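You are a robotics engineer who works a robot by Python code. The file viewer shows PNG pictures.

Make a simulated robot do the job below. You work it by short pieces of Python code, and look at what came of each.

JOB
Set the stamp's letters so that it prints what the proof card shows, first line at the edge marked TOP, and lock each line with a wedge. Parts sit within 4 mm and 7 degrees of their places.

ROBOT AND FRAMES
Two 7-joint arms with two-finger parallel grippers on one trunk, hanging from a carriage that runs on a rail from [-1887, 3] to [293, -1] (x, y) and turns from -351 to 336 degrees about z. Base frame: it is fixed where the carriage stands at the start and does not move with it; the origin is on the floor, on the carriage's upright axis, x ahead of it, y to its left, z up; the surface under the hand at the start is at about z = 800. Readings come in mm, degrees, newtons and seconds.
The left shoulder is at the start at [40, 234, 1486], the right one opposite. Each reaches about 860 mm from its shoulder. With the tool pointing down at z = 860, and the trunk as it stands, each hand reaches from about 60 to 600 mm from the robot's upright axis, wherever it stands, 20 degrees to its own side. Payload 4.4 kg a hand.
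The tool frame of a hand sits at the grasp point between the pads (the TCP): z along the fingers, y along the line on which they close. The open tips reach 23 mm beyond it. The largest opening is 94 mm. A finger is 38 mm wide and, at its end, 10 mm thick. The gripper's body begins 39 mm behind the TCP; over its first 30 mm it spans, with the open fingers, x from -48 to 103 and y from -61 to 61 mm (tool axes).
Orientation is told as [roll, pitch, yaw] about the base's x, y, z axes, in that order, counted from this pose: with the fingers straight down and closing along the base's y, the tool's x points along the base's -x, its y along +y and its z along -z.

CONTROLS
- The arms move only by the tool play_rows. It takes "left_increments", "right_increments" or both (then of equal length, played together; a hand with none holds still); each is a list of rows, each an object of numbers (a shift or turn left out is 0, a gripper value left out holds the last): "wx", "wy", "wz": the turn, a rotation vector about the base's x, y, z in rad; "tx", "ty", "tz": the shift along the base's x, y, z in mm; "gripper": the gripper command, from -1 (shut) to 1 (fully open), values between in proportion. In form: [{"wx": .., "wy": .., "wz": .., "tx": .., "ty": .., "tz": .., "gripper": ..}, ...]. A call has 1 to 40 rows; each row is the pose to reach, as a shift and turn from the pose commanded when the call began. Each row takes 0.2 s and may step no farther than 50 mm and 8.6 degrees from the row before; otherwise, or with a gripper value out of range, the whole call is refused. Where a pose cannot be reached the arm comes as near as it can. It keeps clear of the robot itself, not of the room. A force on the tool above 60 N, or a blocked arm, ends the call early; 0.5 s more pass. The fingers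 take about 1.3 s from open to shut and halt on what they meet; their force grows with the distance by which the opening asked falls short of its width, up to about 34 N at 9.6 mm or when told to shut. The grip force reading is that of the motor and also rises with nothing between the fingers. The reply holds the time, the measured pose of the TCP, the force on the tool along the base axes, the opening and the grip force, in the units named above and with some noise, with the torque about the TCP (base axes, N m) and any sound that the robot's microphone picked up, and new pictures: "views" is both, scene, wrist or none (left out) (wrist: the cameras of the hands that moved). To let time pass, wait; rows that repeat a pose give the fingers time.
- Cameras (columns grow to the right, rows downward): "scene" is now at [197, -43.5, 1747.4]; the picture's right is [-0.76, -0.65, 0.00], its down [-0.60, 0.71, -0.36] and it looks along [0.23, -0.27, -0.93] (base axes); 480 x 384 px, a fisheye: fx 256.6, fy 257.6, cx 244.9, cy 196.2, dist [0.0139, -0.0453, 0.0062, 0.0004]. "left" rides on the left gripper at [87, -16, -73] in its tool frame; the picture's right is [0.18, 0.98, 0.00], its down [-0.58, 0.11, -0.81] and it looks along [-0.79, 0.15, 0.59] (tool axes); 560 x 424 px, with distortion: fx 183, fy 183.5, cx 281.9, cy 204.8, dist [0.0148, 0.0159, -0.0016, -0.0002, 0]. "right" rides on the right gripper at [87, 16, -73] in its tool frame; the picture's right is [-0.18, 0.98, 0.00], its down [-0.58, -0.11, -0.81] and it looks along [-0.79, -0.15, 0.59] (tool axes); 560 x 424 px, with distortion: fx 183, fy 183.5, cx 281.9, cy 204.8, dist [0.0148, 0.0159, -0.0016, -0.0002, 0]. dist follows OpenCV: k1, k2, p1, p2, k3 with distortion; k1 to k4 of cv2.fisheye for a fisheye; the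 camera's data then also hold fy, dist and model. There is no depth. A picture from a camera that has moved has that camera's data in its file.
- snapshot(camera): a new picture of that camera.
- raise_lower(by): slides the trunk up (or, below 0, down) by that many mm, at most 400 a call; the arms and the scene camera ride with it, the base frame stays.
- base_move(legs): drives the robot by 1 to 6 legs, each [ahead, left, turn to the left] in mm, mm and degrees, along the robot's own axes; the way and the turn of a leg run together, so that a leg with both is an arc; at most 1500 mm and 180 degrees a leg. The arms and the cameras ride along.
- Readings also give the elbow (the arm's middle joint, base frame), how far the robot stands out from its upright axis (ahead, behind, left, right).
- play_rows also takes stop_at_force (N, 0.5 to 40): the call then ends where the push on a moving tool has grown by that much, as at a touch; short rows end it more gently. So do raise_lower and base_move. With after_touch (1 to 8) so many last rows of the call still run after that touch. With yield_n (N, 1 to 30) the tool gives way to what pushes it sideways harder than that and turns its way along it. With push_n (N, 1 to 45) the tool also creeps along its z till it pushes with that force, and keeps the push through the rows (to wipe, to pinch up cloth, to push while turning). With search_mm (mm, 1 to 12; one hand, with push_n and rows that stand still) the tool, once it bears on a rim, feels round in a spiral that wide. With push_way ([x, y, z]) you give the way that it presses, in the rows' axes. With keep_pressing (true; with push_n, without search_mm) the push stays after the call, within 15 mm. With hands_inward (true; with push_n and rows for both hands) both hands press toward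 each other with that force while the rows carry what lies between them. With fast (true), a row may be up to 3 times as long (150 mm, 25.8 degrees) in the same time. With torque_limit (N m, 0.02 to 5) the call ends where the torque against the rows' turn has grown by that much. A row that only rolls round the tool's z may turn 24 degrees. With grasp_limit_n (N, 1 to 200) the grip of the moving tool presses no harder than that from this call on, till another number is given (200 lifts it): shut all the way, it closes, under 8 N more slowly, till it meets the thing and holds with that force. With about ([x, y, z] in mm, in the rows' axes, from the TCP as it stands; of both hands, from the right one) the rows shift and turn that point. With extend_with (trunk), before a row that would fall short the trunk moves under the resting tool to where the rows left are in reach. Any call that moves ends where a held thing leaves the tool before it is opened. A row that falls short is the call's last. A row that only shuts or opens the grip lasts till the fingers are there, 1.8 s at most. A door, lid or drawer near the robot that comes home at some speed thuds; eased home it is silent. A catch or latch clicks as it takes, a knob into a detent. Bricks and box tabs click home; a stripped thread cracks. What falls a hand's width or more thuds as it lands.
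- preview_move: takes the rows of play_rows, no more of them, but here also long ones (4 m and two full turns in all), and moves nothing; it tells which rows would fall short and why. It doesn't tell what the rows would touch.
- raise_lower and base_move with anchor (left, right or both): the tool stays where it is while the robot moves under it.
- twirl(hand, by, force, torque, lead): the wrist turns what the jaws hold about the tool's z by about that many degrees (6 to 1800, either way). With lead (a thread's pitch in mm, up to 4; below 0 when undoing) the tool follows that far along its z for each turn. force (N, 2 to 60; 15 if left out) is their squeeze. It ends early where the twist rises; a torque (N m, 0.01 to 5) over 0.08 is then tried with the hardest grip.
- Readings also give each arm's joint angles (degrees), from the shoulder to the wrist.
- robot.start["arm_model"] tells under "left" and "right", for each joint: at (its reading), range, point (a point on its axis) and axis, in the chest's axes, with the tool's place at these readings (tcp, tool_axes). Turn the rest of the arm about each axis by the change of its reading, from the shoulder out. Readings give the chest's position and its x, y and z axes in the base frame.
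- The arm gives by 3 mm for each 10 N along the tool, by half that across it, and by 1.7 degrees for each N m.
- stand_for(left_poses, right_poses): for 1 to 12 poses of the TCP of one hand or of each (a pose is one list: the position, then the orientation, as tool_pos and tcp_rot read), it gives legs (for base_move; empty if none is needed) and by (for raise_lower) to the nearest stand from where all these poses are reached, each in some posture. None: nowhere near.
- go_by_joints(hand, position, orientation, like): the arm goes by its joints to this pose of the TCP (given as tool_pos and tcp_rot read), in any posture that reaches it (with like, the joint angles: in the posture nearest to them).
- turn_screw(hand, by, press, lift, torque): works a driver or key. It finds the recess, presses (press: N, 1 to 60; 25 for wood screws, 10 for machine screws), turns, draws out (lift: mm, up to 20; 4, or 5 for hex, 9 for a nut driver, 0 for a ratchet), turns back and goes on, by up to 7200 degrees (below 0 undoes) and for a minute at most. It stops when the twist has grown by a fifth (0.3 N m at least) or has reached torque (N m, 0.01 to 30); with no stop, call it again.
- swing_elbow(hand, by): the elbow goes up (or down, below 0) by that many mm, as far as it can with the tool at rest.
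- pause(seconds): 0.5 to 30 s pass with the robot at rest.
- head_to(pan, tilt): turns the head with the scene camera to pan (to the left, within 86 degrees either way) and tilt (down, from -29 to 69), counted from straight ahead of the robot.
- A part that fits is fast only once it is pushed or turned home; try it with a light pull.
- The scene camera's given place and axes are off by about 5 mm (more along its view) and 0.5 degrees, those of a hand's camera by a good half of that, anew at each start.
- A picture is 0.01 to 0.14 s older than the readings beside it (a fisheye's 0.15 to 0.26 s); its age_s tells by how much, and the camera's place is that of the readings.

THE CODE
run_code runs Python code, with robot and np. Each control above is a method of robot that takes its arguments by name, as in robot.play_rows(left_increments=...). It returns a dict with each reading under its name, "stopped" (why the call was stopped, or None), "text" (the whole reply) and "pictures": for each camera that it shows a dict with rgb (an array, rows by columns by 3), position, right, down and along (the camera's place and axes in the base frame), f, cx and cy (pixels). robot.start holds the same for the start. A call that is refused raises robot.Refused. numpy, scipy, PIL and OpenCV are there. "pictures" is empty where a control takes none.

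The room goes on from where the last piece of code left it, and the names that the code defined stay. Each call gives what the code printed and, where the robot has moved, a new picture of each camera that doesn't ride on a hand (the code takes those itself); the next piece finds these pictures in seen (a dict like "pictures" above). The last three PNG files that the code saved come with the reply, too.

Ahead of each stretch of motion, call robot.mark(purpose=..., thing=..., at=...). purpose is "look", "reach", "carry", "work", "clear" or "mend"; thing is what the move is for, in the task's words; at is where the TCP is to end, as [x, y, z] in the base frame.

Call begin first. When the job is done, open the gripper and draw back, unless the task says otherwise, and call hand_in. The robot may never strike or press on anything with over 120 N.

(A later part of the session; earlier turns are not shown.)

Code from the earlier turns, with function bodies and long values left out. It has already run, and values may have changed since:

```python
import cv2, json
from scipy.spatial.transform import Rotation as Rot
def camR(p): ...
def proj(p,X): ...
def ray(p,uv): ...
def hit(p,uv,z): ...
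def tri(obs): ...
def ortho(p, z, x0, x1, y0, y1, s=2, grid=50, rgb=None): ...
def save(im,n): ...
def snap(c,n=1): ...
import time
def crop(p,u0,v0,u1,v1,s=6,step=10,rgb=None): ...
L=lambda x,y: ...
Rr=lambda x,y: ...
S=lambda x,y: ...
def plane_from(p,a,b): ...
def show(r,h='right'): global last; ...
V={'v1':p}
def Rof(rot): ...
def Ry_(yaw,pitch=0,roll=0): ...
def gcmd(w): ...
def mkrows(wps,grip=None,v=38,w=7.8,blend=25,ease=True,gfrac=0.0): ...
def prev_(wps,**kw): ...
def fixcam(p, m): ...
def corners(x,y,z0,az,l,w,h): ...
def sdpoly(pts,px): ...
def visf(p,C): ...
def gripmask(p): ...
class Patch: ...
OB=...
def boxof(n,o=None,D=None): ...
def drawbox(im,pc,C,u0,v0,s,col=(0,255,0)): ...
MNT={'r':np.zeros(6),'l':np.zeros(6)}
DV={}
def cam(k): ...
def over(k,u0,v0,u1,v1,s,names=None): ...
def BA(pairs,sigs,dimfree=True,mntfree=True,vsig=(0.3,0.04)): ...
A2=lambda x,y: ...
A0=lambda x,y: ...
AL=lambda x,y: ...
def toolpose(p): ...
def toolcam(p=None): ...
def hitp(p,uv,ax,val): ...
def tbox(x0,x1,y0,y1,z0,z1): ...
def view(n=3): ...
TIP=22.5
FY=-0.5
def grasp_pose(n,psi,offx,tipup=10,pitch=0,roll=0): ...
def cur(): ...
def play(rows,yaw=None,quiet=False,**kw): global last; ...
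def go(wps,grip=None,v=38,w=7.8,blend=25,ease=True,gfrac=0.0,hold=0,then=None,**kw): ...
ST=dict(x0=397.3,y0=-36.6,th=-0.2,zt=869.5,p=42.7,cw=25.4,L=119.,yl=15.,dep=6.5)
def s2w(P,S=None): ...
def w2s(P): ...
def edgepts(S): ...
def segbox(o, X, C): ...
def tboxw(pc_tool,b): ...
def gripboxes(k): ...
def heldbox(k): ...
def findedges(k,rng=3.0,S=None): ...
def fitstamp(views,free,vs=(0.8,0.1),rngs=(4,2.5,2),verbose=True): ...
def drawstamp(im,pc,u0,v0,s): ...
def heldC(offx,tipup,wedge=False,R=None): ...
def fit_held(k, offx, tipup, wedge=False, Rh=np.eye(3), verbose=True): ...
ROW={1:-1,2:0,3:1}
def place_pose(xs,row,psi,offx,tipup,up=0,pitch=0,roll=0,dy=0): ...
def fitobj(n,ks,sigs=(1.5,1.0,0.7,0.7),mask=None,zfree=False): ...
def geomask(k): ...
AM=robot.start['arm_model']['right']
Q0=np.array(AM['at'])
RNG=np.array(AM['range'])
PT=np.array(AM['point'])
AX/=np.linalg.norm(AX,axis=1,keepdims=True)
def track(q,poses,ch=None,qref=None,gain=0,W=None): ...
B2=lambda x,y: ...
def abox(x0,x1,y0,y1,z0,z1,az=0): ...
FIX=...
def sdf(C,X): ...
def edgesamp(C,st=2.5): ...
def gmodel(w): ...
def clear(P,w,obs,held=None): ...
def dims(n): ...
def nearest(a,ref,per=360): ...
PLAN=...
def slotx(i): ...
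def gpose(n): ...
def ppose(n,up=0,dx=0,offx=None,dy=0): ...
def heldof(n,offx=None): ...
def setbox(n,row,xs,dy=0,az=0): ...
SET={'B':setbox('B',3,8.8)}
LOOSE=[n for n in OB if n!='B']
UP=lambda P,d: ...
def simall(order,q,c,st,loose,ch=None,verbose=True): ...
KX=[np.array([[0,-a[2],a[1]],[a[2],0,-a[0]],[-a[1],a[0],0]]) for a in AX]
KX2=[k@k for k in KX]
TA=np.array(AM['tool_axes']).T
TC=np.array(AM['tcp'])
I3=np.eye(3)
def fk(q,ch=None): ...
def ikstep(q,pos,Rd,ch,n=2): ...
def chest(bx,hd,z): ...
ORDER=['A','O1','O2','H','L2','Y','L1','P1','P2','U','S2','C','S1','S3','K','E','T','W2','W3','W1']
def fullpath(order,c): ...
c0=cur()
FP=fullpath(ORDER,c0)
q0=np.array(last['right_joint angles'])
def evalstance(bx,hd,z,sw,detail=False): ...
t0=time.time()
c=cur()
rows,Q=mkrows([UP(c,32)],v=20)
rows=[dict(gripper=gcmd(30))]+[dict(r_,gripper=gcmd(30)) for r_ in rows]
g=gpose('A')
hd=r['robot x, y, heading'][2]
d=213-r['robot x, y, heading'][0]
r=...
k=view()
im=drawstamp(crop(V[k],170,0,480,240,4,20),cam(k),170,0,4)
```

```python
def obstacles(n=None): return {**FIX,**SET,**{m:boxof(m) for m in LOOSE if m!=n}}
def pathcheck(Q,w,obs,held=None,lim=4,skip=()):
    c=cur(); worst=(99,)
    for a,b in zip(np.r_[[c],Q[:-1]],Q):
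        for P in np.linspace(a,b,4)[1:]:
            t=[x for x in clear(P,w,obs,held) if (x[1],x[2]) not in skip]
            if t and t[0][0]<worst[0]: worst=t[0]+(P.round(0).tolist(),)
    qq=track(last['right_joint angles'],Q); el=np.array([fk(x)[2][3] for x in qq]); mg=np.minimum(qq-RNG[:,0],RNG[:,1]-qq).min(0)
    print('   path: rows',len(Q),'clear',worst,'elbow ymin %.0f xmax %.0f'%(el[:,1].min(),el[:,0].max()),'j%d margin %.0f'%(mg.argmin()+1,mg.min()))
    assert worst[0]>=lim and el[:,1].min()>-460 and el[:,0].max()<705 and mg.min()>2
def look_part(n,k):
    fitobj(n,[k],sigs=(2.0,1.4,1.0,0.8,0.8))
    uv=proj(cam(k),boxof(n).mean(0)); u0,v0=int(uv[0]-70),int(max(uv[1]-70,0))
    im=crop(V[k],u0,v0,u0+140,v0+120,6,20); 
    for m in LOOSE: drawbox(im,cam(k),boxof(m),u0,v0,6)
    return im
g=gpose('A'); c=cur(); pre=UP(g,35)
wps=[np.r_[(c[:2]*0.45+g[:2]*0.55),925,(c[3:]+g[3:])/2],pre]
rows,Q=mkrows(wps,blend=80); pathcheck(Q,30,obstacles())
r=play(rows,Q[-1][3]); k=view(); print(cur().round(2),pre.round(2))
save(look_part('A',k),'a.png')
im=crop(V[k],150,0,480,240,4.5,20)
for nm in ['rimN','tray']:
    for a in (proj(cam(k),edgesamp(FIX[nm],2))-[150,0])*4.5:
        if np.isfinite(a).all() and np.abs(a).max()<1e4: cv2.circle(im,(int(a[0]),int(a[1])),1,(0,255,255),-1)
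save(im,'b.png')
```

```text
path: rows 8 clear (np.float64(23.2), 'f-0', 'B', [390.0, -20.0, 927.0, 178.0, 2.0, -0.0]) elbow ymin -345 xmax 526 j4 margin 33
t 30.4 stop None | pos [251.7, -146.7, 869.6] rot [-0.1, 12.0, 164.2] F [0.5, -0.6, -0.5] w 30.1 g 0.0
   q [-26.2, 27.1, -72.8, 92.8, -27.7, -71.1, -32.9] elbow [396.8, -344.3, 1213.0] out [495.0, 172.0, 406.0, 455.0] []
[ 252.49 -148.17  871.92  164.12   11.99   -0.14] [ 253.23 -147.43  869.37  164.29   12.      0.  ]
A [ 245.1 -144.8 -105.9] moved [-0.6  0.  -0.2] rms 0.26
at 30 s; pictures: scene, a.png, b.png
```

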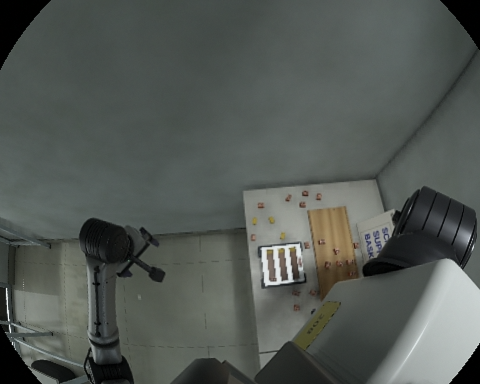

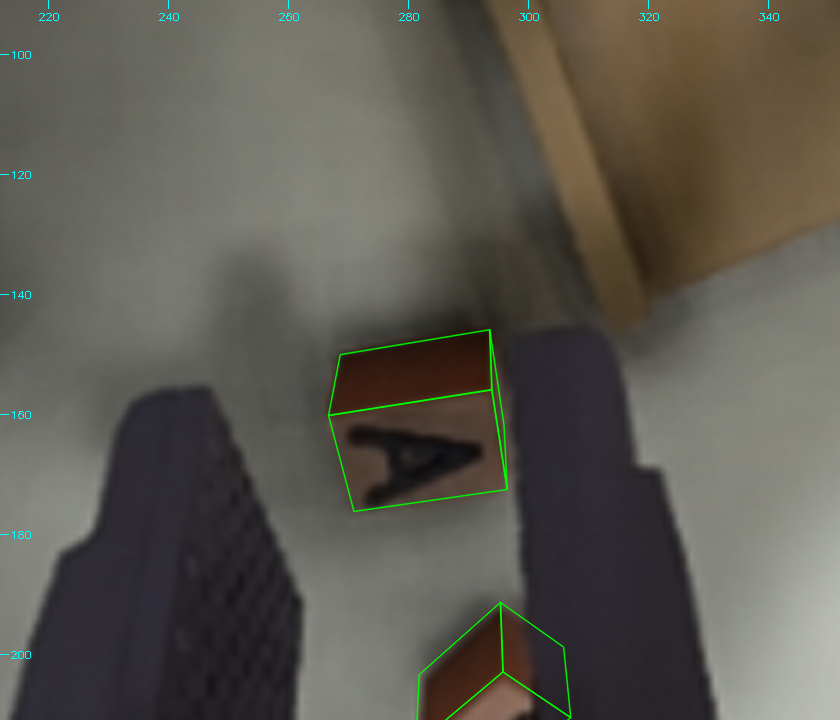

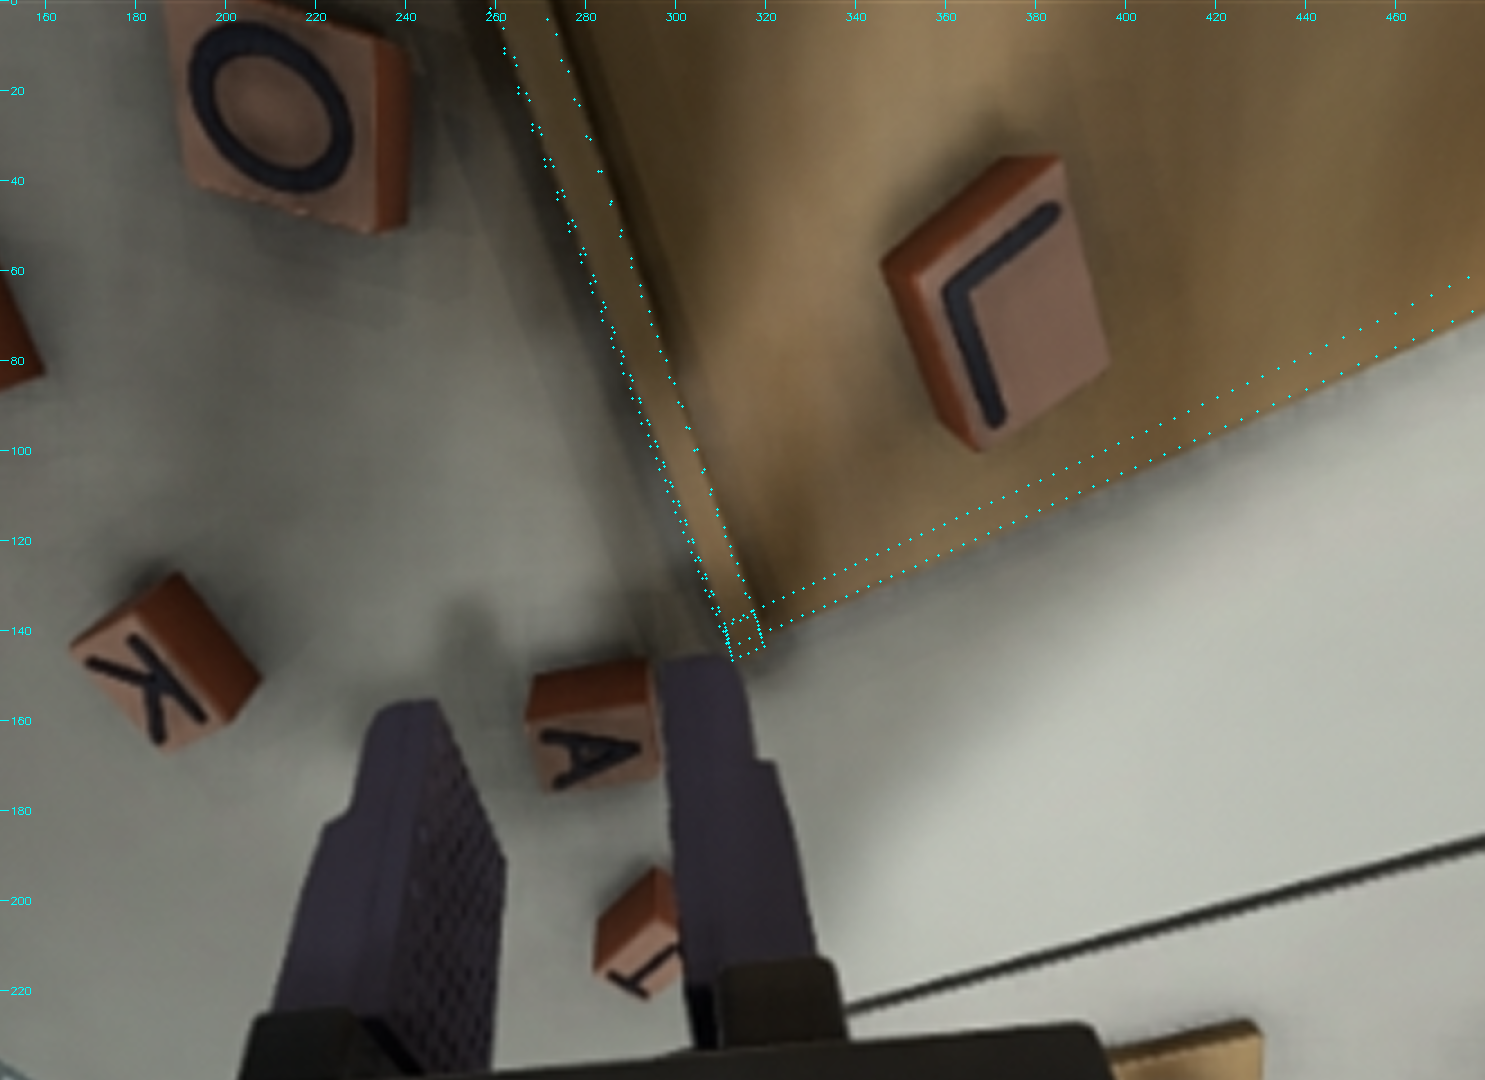

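```python
SIG={n:0.7 for n in OB}; SIG.update(H=2.5,O2=2.,T=1.5,G=4,F=1.5,R=1.5)
def fitview(k,names=None,vs=(1.0,0.1),sigs=(1.8,1.2,0.9,0.8),verbose=True):
    names=[n for n in (names or LOOSE)]; o0={n:np.array(OB[n][:3],float) for n in names}; d=DV.get(k,np.zeros(6)).copy(); o={n:o0[n].copy() for n in names}
    base=fixcam(V[k],MNT['r']); bx=lambda n,v:boxof(n,list(v)+[OB[n][3]])
    def hidden(n):
        C=bx(n,o[n]); return any(segbox(base['position'],C+(base['position']-C)*0.02,B).sum()>0 for B in [FIX['holder'],FIX['frame']]+[bx(m,o[m]) for m in names if m!=n]+list(SET.values()))
    vis=[n for n in names if np.linalg.norm(bx(n,o[n]).mean(0)-base['position'])<290 and not hidden(n)]
    for sig in sigs:
        pc=fixcam(base,d); pt=[(n,Patch(V[k],pc,bx(n,o[n]),band=max(3,2.2*sig),glyph=n[0]!='W',mask=geomask(k))) for n in vis]; pt=[t for t in pt if t[1].ok and t[1].frac>0.7]
        N=6+3*len(pt)
        for it in range(4):
            Hs=np.zeros((N,N)); g=np.zeros(N); pc=fixcam(base,d); pcs=[fixcam(base,d+0.02*np.eye(6)[i]) for i in range(6)]
            for j,(n,pa) in enumerate(pt):
                C=bx(n,o[n]); pa.res(pc,C,sig,True); r0=pa.res(pc,C,sig)
                J=np.array([(pa.res(q,C,sig)-r0)/0.02 for q in pcs]+[(pa.res(pc,bx(n,o[n]+0.02*np.eye(3)[i]),sig)-r0)/0.02 for i in range(3)]).T
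                idx=list(range(6))+[6+3*j+i for i in range(3)]; Hs[np.ix_(idx,idx)]+=J.T@J*0.3; g[idx]+=J.T@r0*0.3
                pw=np.array([1/SIG[n]**2]*2+[1/(4*SIG[n])**2]); Hs[idx[6:],idx[6:]]+=pw; g[idx[6:]]+=pw*(o[n]-o0[n])
            pw=1/np.repeat(vs,3)**2; Hs[range(6),range(6)]+=pw; g[:6]+=pw*d
            st=-1.2*np.linalg.solve(Hs,g); d+=st[:6]
            for j,(n,pa) in enumerate(pt): o[n]+=st[6+3*j:9+3*j]
    DV[k]=d
    for n,pa in pt: OB[n][:3]=list(o[n]); SIG[n]=min(SIG[n],0.7)
    if verbose: print(k,'DV',d.round(2),{n:(o[n]-o0[n]).round(1).tolist() for n,pa in pt})
    return [n for n,pa in pt]
fitview(k); print(cur().round(2))
g=gpose('A'); print(g.round(2),clear(g,29,obstacles('A'))[:3])
save(over(k,150,0,480,240,4,LOOSE),'b.png')
```

```text
v10 DV [-0.11 -0.06  0.78  0.15  0.01  0.04] {'L2': [-0.2, -0.5, -0.0], 'K': [0.3, -0.1, 0.3], 'A': [0.3, -0.1, -0.0], 'T': [-0.6, -0.2, 2.0], 'O2': [0.4, -0.3, -3.8], 'H': [-0.7, -0.0, 4.0]}
[ 252.32 -147.96  871.11  164.11   12.13   -0.08]
[ 252.97 -147.56  834.37  164.1    12.      0.  ] [(np.float64(1.0), 'f+0', 'rimN'), (np.float64(4.0), 'f+0', 'tray'), (np.float64(9.6), 'f+0', 'table')]
at 30 s; pictures: b.png
```

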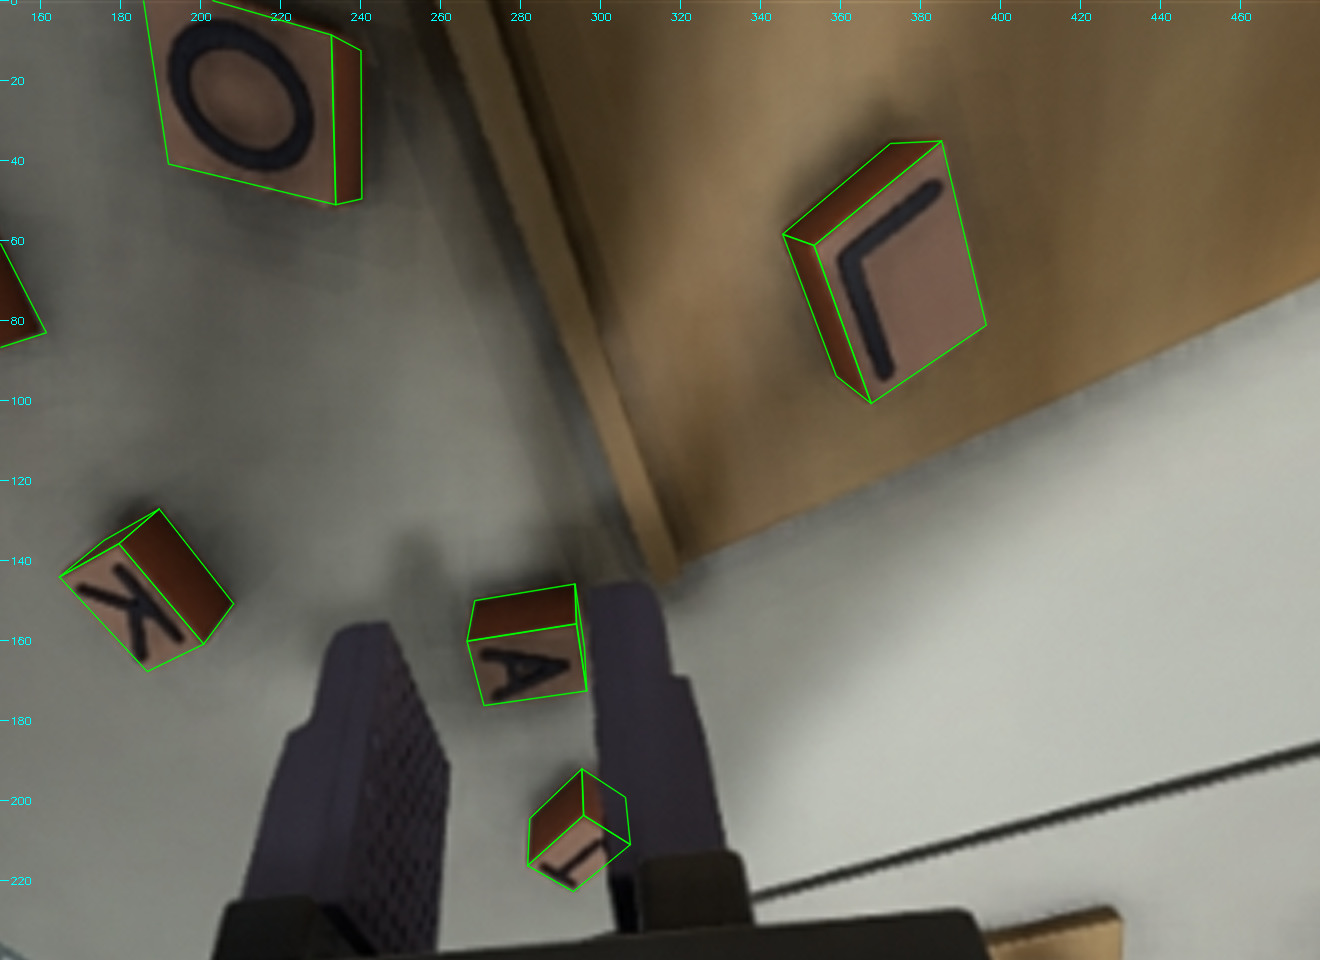

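```python
def setplan(n,**kw):
    keys=['row','sl','psi','py','offx','tu','pit','rol']; d=dict(zip(keys,PLAN[n])); d.update(kw); PLAN[n]=tuple(d[a] for a in keys)
NAME=lambda n:('wedge' if n[0]=='W' else 'letter '+n[0])
HELD={}
def grab(n,guard=False,w=None):
    g=gpose(n); robot.mark(purpose='reach',thing=NAME(n),at=[float(x) for x in g[:3]])
    if guard:
        r=go([UP(g,12),g],grip=w,v=5,blend=5,ease=False,stop_at_force=4,quiet=True)
        if r['stopped']: show(r); return False
        r=play([dict(gripper=gcmd(17))])
    else: r=go([UP(g,14),g],grip=w,v=16,blend=8,then=17)
    k=view(); print('   at',(cur()-g).round(2)); HELD['k']=k
    return 22<r['right_grip_width']<24.6 and r['right_grasp_force']>10
def carry(n,via=None,up=27,blend=50):
    c=cur(); p=ppose(n); pre=ppose(n,up=up); robot.mark(purpose='carry',thing=NAME(n),at=[float(x) for x in p[:3]])
    LOOSE.remove(n) if n in LOOSE else None
    if via is None:
        d=np.hypot(max(380-c[0],0,c[0]-535),max(-117-c[1],0,c[1]-46)); f=np.clip((d-45)/np.linalg.norm(pre[:2]-c[:2]),0,0.6)
        via=[UP(c,28),np.r_[c[:2]+f*(pre[:2]-c[:2]),pre[2]+6,c[3:]+max(f,0.1)*(pre[3:]-c[3:])]]
    rows,Q=mkrows(via+[pre],blend=blend); pathcheck(Q,23,obstacles(),heldof(n),lim=-0.1,skip=[('held','table'),('held','tray')]+[(f,t) for f in ('f+0','f-0') for t in ('rimN','rimF','tray','table')])
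    r=play(rows,Q[-1][3]); return at_stamp(n)
def at_stamp(n,vs=(1.5,0.15)):
    row,sl,psi,py,ox,tu,pit,rol=PLAN[n]
    k=view(4); V[k]['held']=heldof(n); V[k]['set']=dict(SET); fitstamp([k],[],vs=vs,rngs=(5,3,2))
    res=fit_held(k,ox,tu,n[0]=='W',Ry_(0,pit,0).T@Ry_(0,0,0)); HELD['res']=res
    print('   cur',cur().round(2),'place',ppose(n).round(2))
    im=drawstamp(crop(V[k],190,70,390,240,5.5,20),cam(k),190,70,5.5); drawbox(im,cam(k),heldbox(k)[0],190,70,5.5)
    for m in SET: drawbox(im,cam(k),SET[m],190,70,5.5,(255,255,0))
    save(im,'b.png'); return k
setplan('A',tu=11.6)
if grab('A',guard=True,w=29.5): k=carry('A')
```

```text
NOTE ["stopped in row 8 (right hand): the force on the tool changed by as much as was asked; the commanded pose now lies on the row's line, as far along as the tool got"]
t 32.8 stop stopped in row 8 (right hand): the force on the tool changed by as much as was asked; the commanded pose now lies on the row's line, as far along as the tool got | pos [252.9, -147.2, 834.1] rot [-0.1, 12.0, 164.2] F [0.1, -0.2, 0.5] w 30.1 g 0.1
   q [-24.5, 24.0, -72.5, 84.0, -27.7, -65.8, -31.3] elbow [389.3, -325.3, 1200.9] out [495.0, 166.0, 406.0, 438.0] []
at 33 s; pictures: scene
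```

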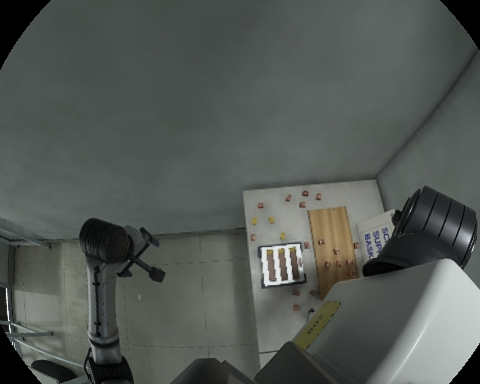

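```python
k=view(4); print(cur().round(2),gpose('A').round(2)); fitview(k); print(cur().round(2))
print(clear(cur(),30,obstacles('A'))[:3])
im=crop(V[k],200,90,380,240,8,20,rgb=(255*(V[k]['rgb']/255.)**0.65).astype(np.uint8)); drawbox(im,cam(k),boxof('A'),200,90,8)
for a in (proj(cam(k),edgesamp(FIX['rimN'],2))-[200,90])*8:
    if np.isfinite(a).all() and np.abs(a).max()<1e4: cv2.circle(im,(int(a[0]),int(a[1])),1,(0,255,255),-1)
save(im,'a.png')
```

```text
[ 252.5  -147.38  835.04  164.32   11.89   -0.11] [ 252.97 -147.56  834.97  164.1    12.      0.  ]
v11 DV [ 0.14  0.13 -0.04  0.21 -0.08  0.11] {'L2': [0.1, -0.1, 0.1], 'K': [0.2, -0.2, 0.1], 'A': [0.2, -0.4, 1.3], 'O2': [0.3, 0.3, -0.8], 'H': [-0.3, 0.2, 1.9]}
[ 252.74 -147.48  834.89  164.19   12.09   -0.06]
[(np.float64(1.2), 'f+0', 'rimN'), (np.float64(4.1), 'f+0', 'tray'), (np.float64(10.1), 'f+0', 'table')]
at 33 s; pictures: a.png
```

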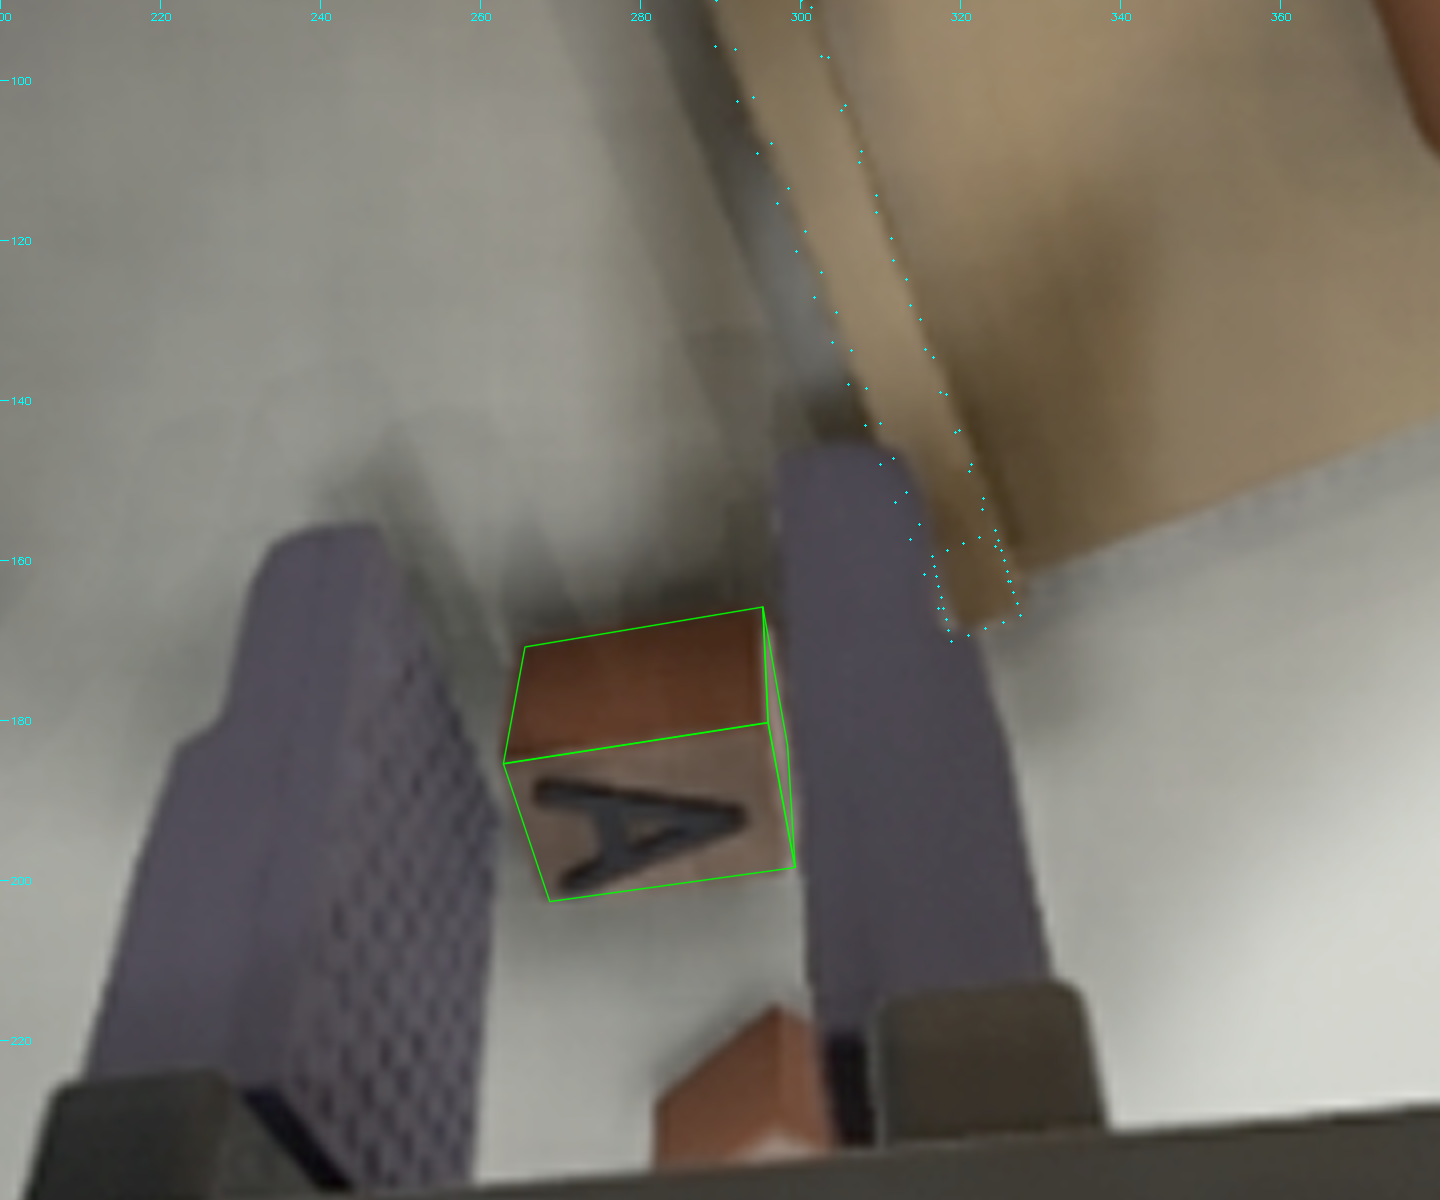

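```python
FIX['rimN']=abox(248,667,-182.5,-176.5,798,814.2,-0.5); FIX['rimF']=abox(248,667,-347,-341,798,814.2,-0.5)
r=play([dict(gripper=gcmd(17))])
k=carry('A')
```

```text
t 33.5 stop None | pos [252.9, -147.2, 834.2] rot [-0.1, 12.0, 164.2] F [-0.7, -0.4, 0.3] w 22.9 g 20.2
   q [-24.5, 24.0, -72.5, 84.0, -27.7, -65.8, -31.3] elbow [389.3, -325.3, 1200.9] out [495.0, 166.0, 406.0, 438.0] []
   NOTE ['left_mean force: [-0.22, 0.19, 0.02]', 'right_mean force: [0.09, 0.1, -0.3]']
   path: rows 9 clear (np.float64(7.7), 'held', 'B', [433.0, 7.0, 925.0, 180.0, 12.0, 0.0]) elbow ymin -345 xmax 514 j6 margin 34
t 35.8 stop None | pos [432.3, 7.7, 925.3] rot [0.4, 12.1, 179.9] F [1.2, 0.1, 0.7] w 22.9 g 19.8
   q [-4.7, 32.3, -66.6, 107.2, -2.9, -80.8, -65.1] elbow [513.2, -278.0, 1192.9] out [495.0, 94.0, 406.0, 486.0] []
v12 n [159  15   9  22] mad 0.39 DV [ 0.47  0.78  0.84 -0.05  0.16 -0.19]
held {'bot': [0.4, 0.11], 'top': [0.88, 0.28], 'left': [-0.37, 0.26]}
   cur [432.05   7.19 925.3  180.04  11.95   0.4 ] place [432.81   6.73 897.94 179.89  12.     0.  ]
at 36 s; pictures: scene, b.png
```

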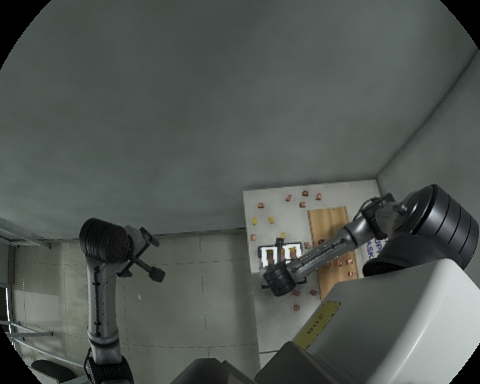

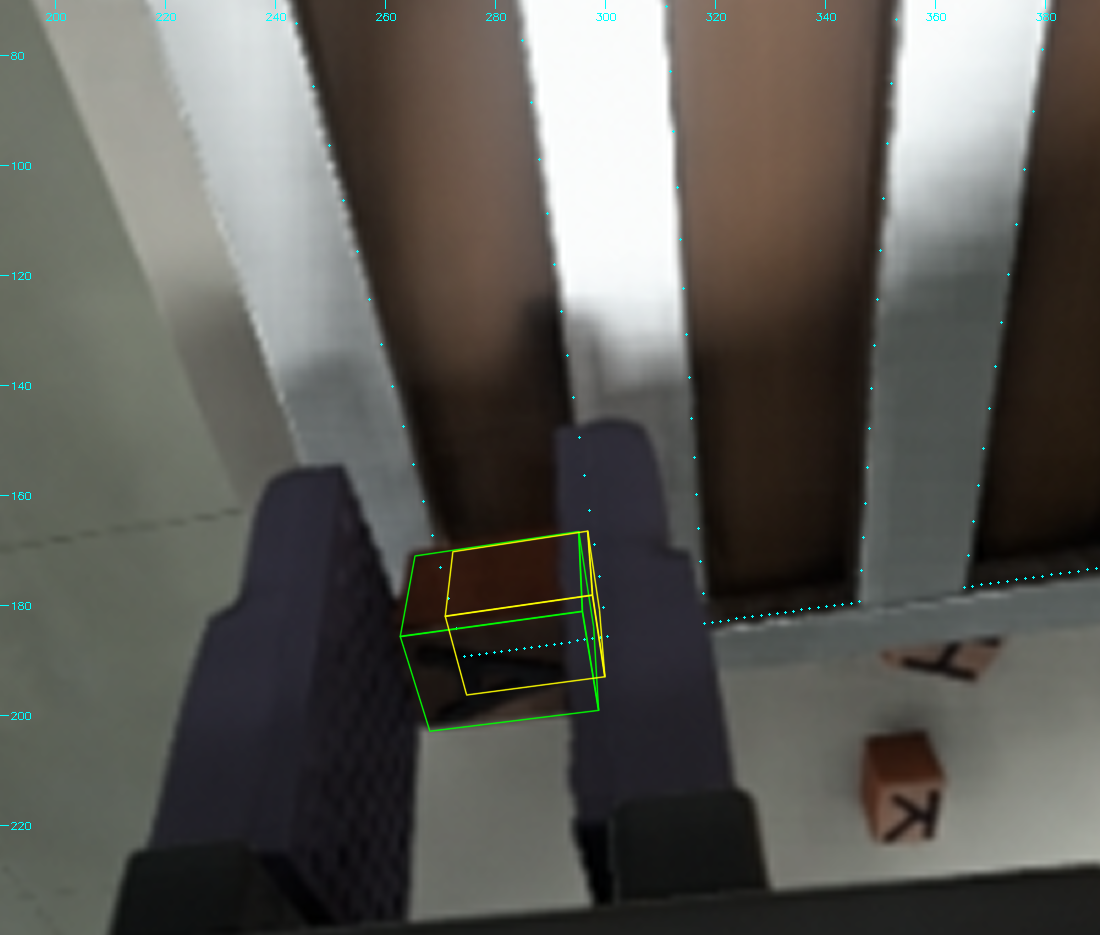

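```python
fitstamp(['v2','l0','v5','v6','v7','v8','v9','v12'],['x0','y0','th','zt','p','cw','L','yl','dep'],vs=(1.0,0.12),rngs=(2.5,2))
SET['B']=setbox('B',3,8.8)
def insert(n,dx=1.3,xs=0.0):
    c=cur(); pts=[ppose(n,up=21,dx=xs+dx),ppose(n,up=4.5,dx=xs+dx)]
    if c[2]<pts[0][2]+1: pts=pts[1:]
    rows,Q=mkrows(pts,v=5,blend=2,ease=False)
    last_=[ppose(n,up=u,dx=xs+d) for u,d in ((2.5,dx*0.5),(0.8,0),(-0.6,0),(-1.5,0))]
    Rc=Ry_(*c[3:])
    for P in last_:
        rv=Rot.from_matrix(Ry_(*P[3:])@Rc.T).as_rotvec(); t=P[:3]-c[:3]; rows.append(dict(zip(['wx','wy','wz','tx','ty','tz'],map(float,np.r_[rv,t]))))
    r=play(rows,stop_at_force=3,quiet=True); print('   rows',len(rows),'F',r['right_contact_force'],'w',r['right_grip_width'])
    k=view(3); V[k]['held']=heldof(n); V[k]['set']=dict(SET); fitstamp([k],[],vs=(1.2,0.12),rngs=(4,2.5,2))
    e=cur()-ppose(n,dx=xs); print('   seat error',e.round(2)); row,sl,psi,py,ox,tu,pit,rol=PLAN[n]
    res=fit_held(k,ox,tu,n[0]=='W',Ry_(0,pit,0).T@Ry_(0,0,0))
    im=drawstamp(crop(V[k],200,100,380,240,5,20,rgb=(255*(V[k]['rgb']/255.)**0.7).astype(np.uint8)),cam(k),200,100,5); drawbox(im,cam(k),heldbox(k)[0],200,100,5); save(im,'c.png')
    HELD['e']=e; return abs(e[2])<1.6
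setplan('A',offx=-12.3); ok=insert('A'); print(ok)
```

```text
v2 n [148  24  15  15] mad 0.18 DV [-0.29  0.67 -0.79 -0.04  0.04 -0.  ]
l0 n [146   0  27  27] mad 0.17 DV [-0.04 -0.09  0.25  0.02  0.    0.01]
v5 n [136  23   0   0] mad 0.31 DV [-1.55 -0.64 -0.37 -0.02 -0.05 -0.03]
v6 n [126  16   0   0] mad 0.34 DV [-0.03 -0.16  0.7  -0.08  0.01  0.02]
v7 n [120  16   0   0] mad 0.23 DV [-0.62 -0.66  1.07 -0.03 -0.02 -0.01]
v8 n [129  17   0   0] mad 0.26 DV [ 0.3  -0.5  -0.01 -0.03  0.04 -0.03]
v9 n [128  17   0   0] mad 0.36 DV [-0.64 -0.48 -0.89 -0.    0.02 -0.04]
v12 n [158  15   9  21] mad 0.36 DV [ 0.34  0.56  0.29 -0.1   0.1  -0.06]
{'x0': 398.33, 'y0': -34.83, 'th': -0.27, 'zt': 869.41, 'p': 42.31, 'cw': 25.56, 'L': 118.1, 'yl': 14.49, 'dep': 7.41}
   NOTE ["stopped in row 9 (right hand): the force on the tool changed by as much as was asked; the commanded pose now lies on the row's line, as far along as the tool got"]
   rows 9 F [0.1, 0.8, 1.2] w 22.9
v13 n [138  15   4  15] mad 0.39 DV [-0.34  1.05  1.61 -0.11  0.14 -0.09]
   seat error [ 0.54 -0.51 -0.    0.07 -0.03 -0.12]
held {'bot': [-0.24, 0.12], 'top': [0.19, 0.29], 'left': [-0.18, 0.24]}
True
at 38 s; pictures: scene, c.png
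```

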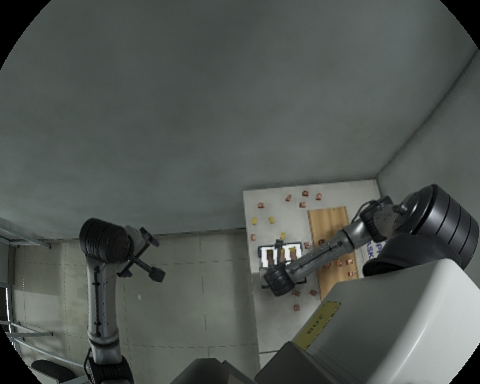

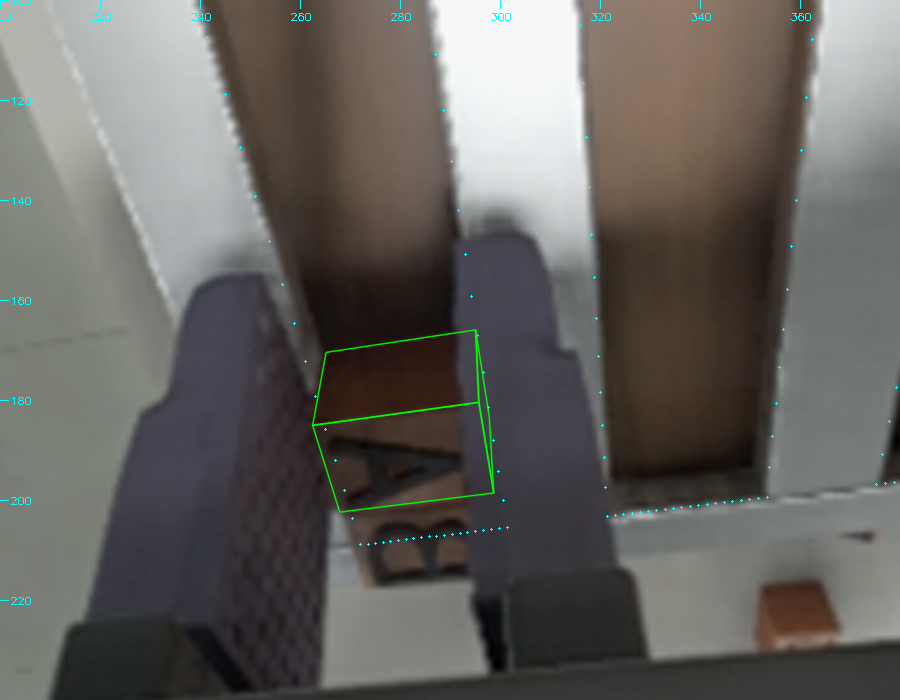

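```python
def slotx(i): return 8.8+17.0*i if i<6 else 110.0
POS={'B':9.6}
SET['B']=setbox('B',3,9.6)
def booked(n,xs=0):
    row,sl,psi,py,ox,tu,pit,rol=PLAN[n]; c=cur(); sg=1 if py==180 else -1
    P=w2s(c[:3]+Ry_(*c[3:])@np.array([ox,FY,TIP])); POS[n]=P[0]+sg*HELD.get('top',0); SET[n]=setbox(n,row,POS[n],P[1]-ROW[row]*ST['p']); print('   booked',n,round(POS[n],2),'slot',slotx(sl),'dy',round(P[1]-ROW[row]*ST['p'],2))
def nextpart(prev,n,w=31,up=35,via=None,blend=45):
    booked(prev); c=cur(); g=gpose(n); pre=UP(g,up)
    robot.mark(purpose='reach',thing=NAME(n),at=[float(x) for x in g[:3]])
    if via is None:
        d=np.hypot(max(380-g[0],0,g[0]-535),max(-117-g[1],0,g[1]-46)); f=np.clip((d-60)/np.linalg.norm(pre[:2]-c[:2]),0,0.55)
        top=max(c[2]+32,922)
        via=[np.r_[g[:2]+f*(c[:2]-g[:2]),top,g[3:]+max(f,0.12)*(c[3:]-g[3:])]]
    # straight up out of the line first
    r1,Q1=mkrows([UP(c,7),UP(c,17)],v=10,ease=False,blend=0.1)
    c1=UP(c,17); _cur=globals()['cur']; globals()['cur']=lambda:c1
    try: _,Q2=mkrows([UP(c,34)]+via+[pre],blend=blend)
    finally: globals()['cur']=_cur
    Q=np.r_[Q1,Q2]; obs=obstacles(); 
    pathcheck(Q,31,obs,lim=1.0,skip=[(f,t) for f in ('f+0','f-0') for t in [prev,'frame']])
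    Rc=Ry_(*c[3:]); rows=[dict(gripper=gcmd(30))]; pv=np.zeros(3)
    for i,q in enumerate(Q):
        rv=Rot.from_matrix(Ry_(*q[3:])@Rc.T).as_rotvec(); a=np.linalg.norm(rv)
        if a>1e-6 and np.linalg.norm(rv*(1-2*np.pi/a)-pv)<np.linalg.norm(rv-pv): rv=rv*(1-2*np.pi/a)
        pv=rv; rows.append(dict(zip(['wx','wy','wz','tx','ty','tz','gripper'],map(float,np.r_[rv,q[:3]-c[:3],gcmd(30 if i<4 or abs(w-30)<3 else w)]))))
    r=play(rows,Q[-1][3]); return at_part(n)
def at_part(n):
    k=view(3); raw=cur(); seen_=fitview(k)
    if n not in seen_: fitobj(n,[k],sigs=(1.8,1.2,0.9,0.8))
    g=gpose(n); print('   cur',cur().round(2),'grasp',g.round(2),'\n   clear',[(float(a),b,c) for a,b,c in clear(g,30,obstacles(n))[:3]])
    im=crop(V[k],180,50,390,240,4.5,20,rgb=(255*(V[k]['rgb']/255.)**0.75).astype(np.uint8))
    for m in LOOSE: drawbox(im,cam(k),boxof(m),180,50,4.5)
    save(im,'a.png'); return k
k=nextpart('A','O1')
```

```text
booked A 26.07 slot 25.8 dy -0.47
   path: rows 12 clear (np.float64(3.6), 'f-0', 'B', [432.0, 6.0, 901.0, 180.0, 12.0, -0.0]) elbow ymin -423 xmax 534 j4 margin 30
t 41.7 stop None | pos [433.0, -270.4, 875.6] rot [0.1, 0.3, 153.0] F [-0.1, 0.6, 0.1] w 30.1 g 0.2
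   q [-30.5, 54.5, -57.9, 98.5, -5.6, -39.0, -32.4] elbow [527.3, -425.2, 1312.5] out [495.0, 133.0, 406.0, 605.0] []
v14 DV [ 0.51 -0.33 -0.61 -0.06  0.38  0.2 ] {'Y': [0.1, 0.5, 0.3], 'N': [0.4, 1.1, 0.8], 'P1': [0.6, 1.5, -0.6], 'O1': [0.5, 0.7, -2.0], 'F': [0.8, 1.5, -0.0], 'R': [-0.5, 0.6, 2.1], 'G': [-5.9, 2.0, -2.1]}
   cur [ 432.48 -271.53  877.63  153.18    0.26    0.3 ] grasp [ 432.58 -268.98  841.72  151.65    0.      0.  ] 
   clear [(1.7, 'f+0', 'F'), (9.6, 'f-0', 'P1'), (9.7, 'f+0', 'tray')]
at 42 s; pictures: scene, a.png
```

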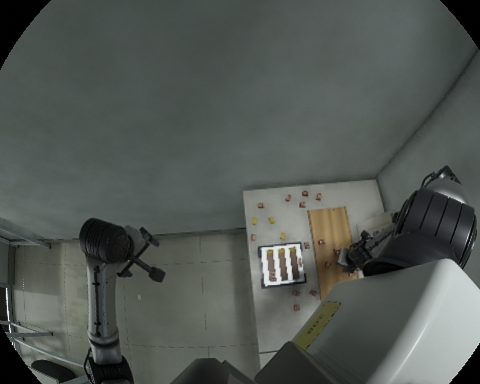

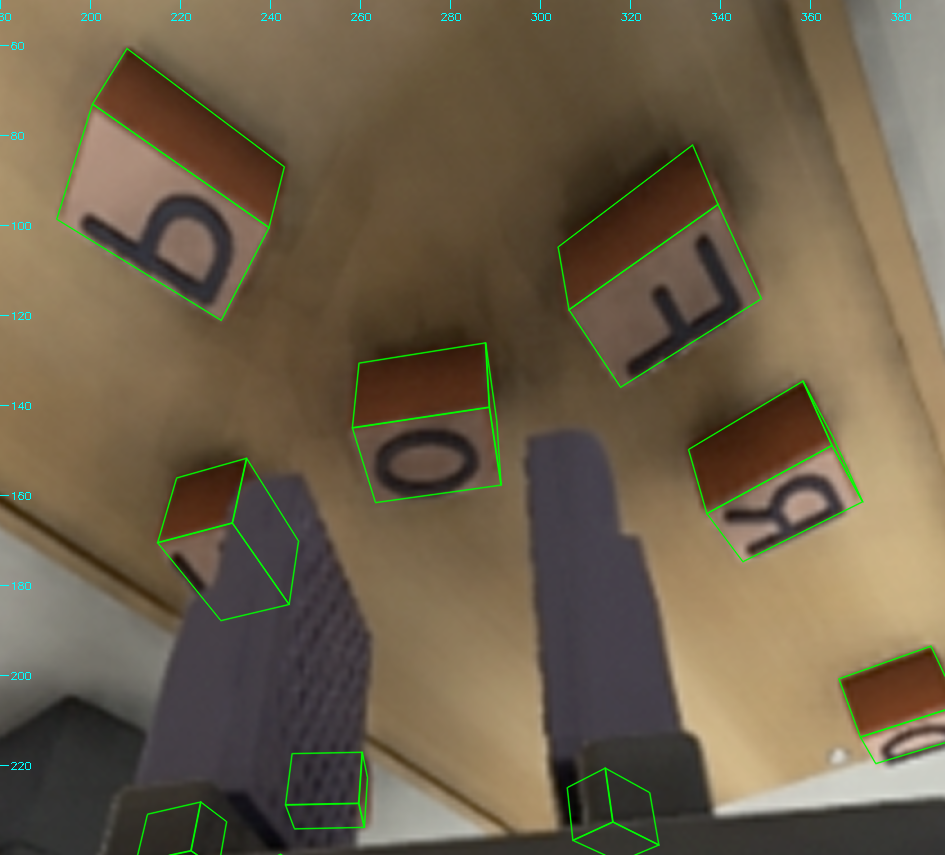

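```python
for ox in (0,4,7,10,12.5):
    setplan('O1',offx=ox); print(ox,[(float(a),b,c) for a,b,c in clear(gpose('O1'),30,obstacles('O1'))[:2]])
setplan('O1',offx=9,tu=10.3)
if grab('O1'): k=carry('O1')
```

```text
0 [(1.7, 'f+0', 'F'), (9.6, 'f-0', 'P1')]
4 [(3.5, 'f+0', 'F'), (9.7, 'f+0', 'tray')]
7 [(5.0, 'f+0', 'F'), (9.7, 'f+0', 'tray')]
10 [(6.4, 'f+0', 'F'), (9.7, 'f+0', 'tray')]
12.5 [(7.5, 'f+0', 'F'), (9.7, 'f+0', 'tray')]
t 43.6 stop None | pos [424.9, -263.4, 841.0] rot [-0.3, 0.2, 151.8] F [-0.3, 0.4, -0.7] w 23.2 g 20.6
   q [-28.3, 49.0, -58.3, 90.5, -6.0, -36.0, -32.9] elbow [505.2, -406.0, 1283.3] out [495.0, 139.0, 406.0, 581.0] []
   at [ 0.29  0.78 -0.68  0.07  0.1  -0.32]
   path: rows 8 clear (np.float64(9.9), 'f+0', 'F', [425.0, -264.0, 847.0, 152.0, 0.0, -0.0]) elbow ymin -416 xmax 571 j4 margin 31
t 45.6 stop None | pos [465.1, -76.7, 919.7] rot [-0.1, 0.0, 179.7] F [-0.8, 0.3, -0.1] w 23.2 g 20.8
   q [-5.4, 47.7, -67.6, 110.4, 12.3, -63.9, -66.2] elbow [573.0, -333.5, 1252.8] out [495.0, 94.0, 406.0, 570.0] []
v16 n [110   4  27  23] mad 0.27 DV [ 0.44 -0.4  -0.52 -0.14 -0.14  0.02]
held {'bot': [-0.49, 0.13], 'top': [-0.06, 0.38], 'left': [-0.42, 0.24]}
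   cur [464.64 -77.74 922.29 179.79  -0.14  -0.31] place [465.93 -77.96 894.8  179.73   0.     0.  ]
at 46 s; pictures: scene, b.png
```

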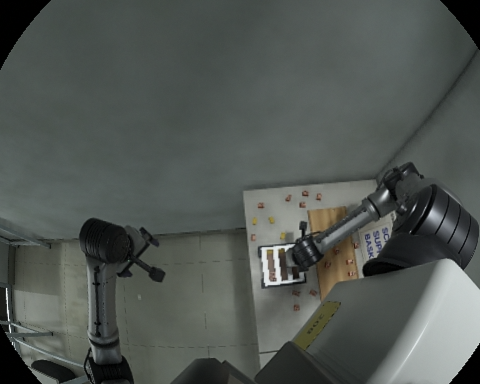

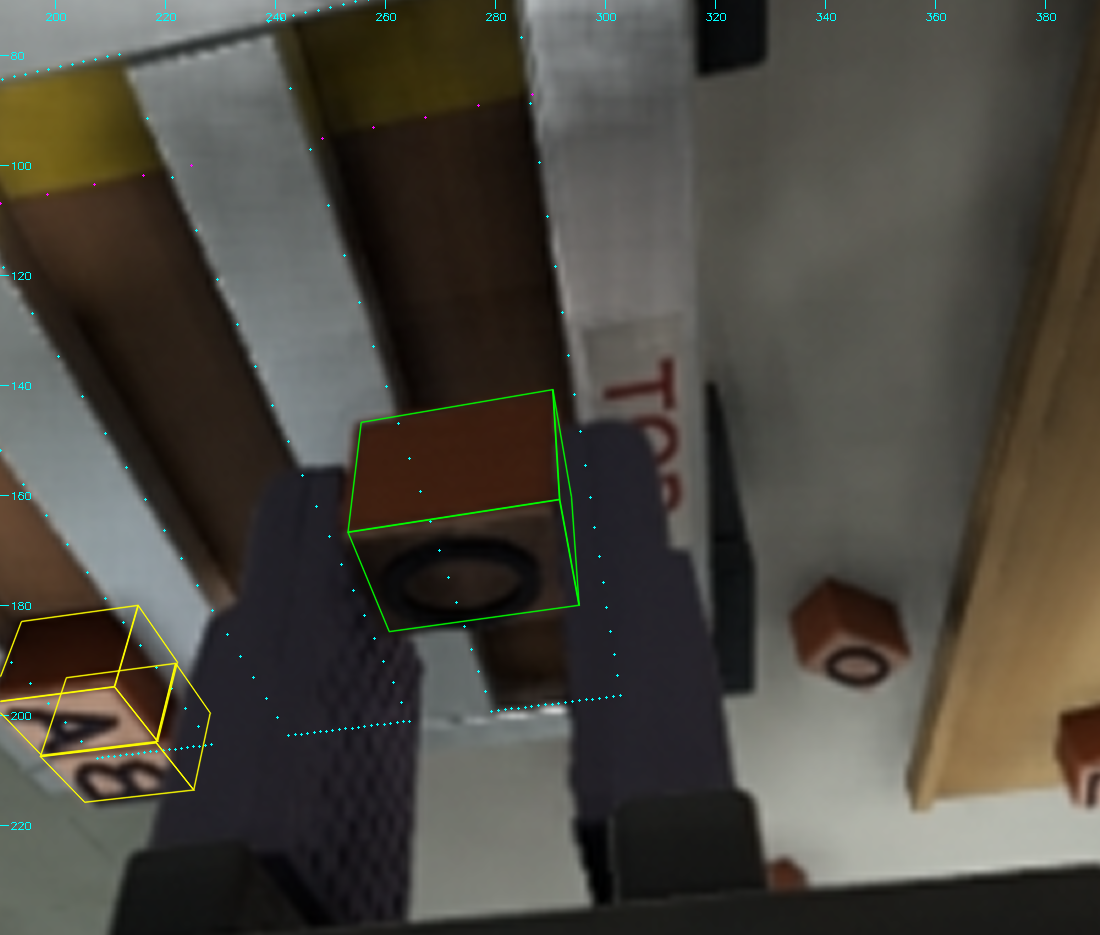

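```python
if insert('O1',dx=0): k=nextpart('O1','O2')
```

```text
NOTE ["stopped in row 6 (right hand): the force on the tool changed by as much as was asked; the commanded pose now lies on the row's line, as far along as the tool got"]
   rows 9 F [0.6, 0.1, 0.2] w 23.2
v17 n [97  4 27 21] mad 0.34 DV [ 1.2   0.78 -0.22 -0.18 -0.17  0.02]
   seat error [ 1.3   0.5   7.83 -0.03 -0.2   0.17]
held {'bot': [0.84, 0.12], 'top': [-0.14, 0.37], 'left': [-0.64, 0.24]}
at 47 s; pictures: scene, c.png
```

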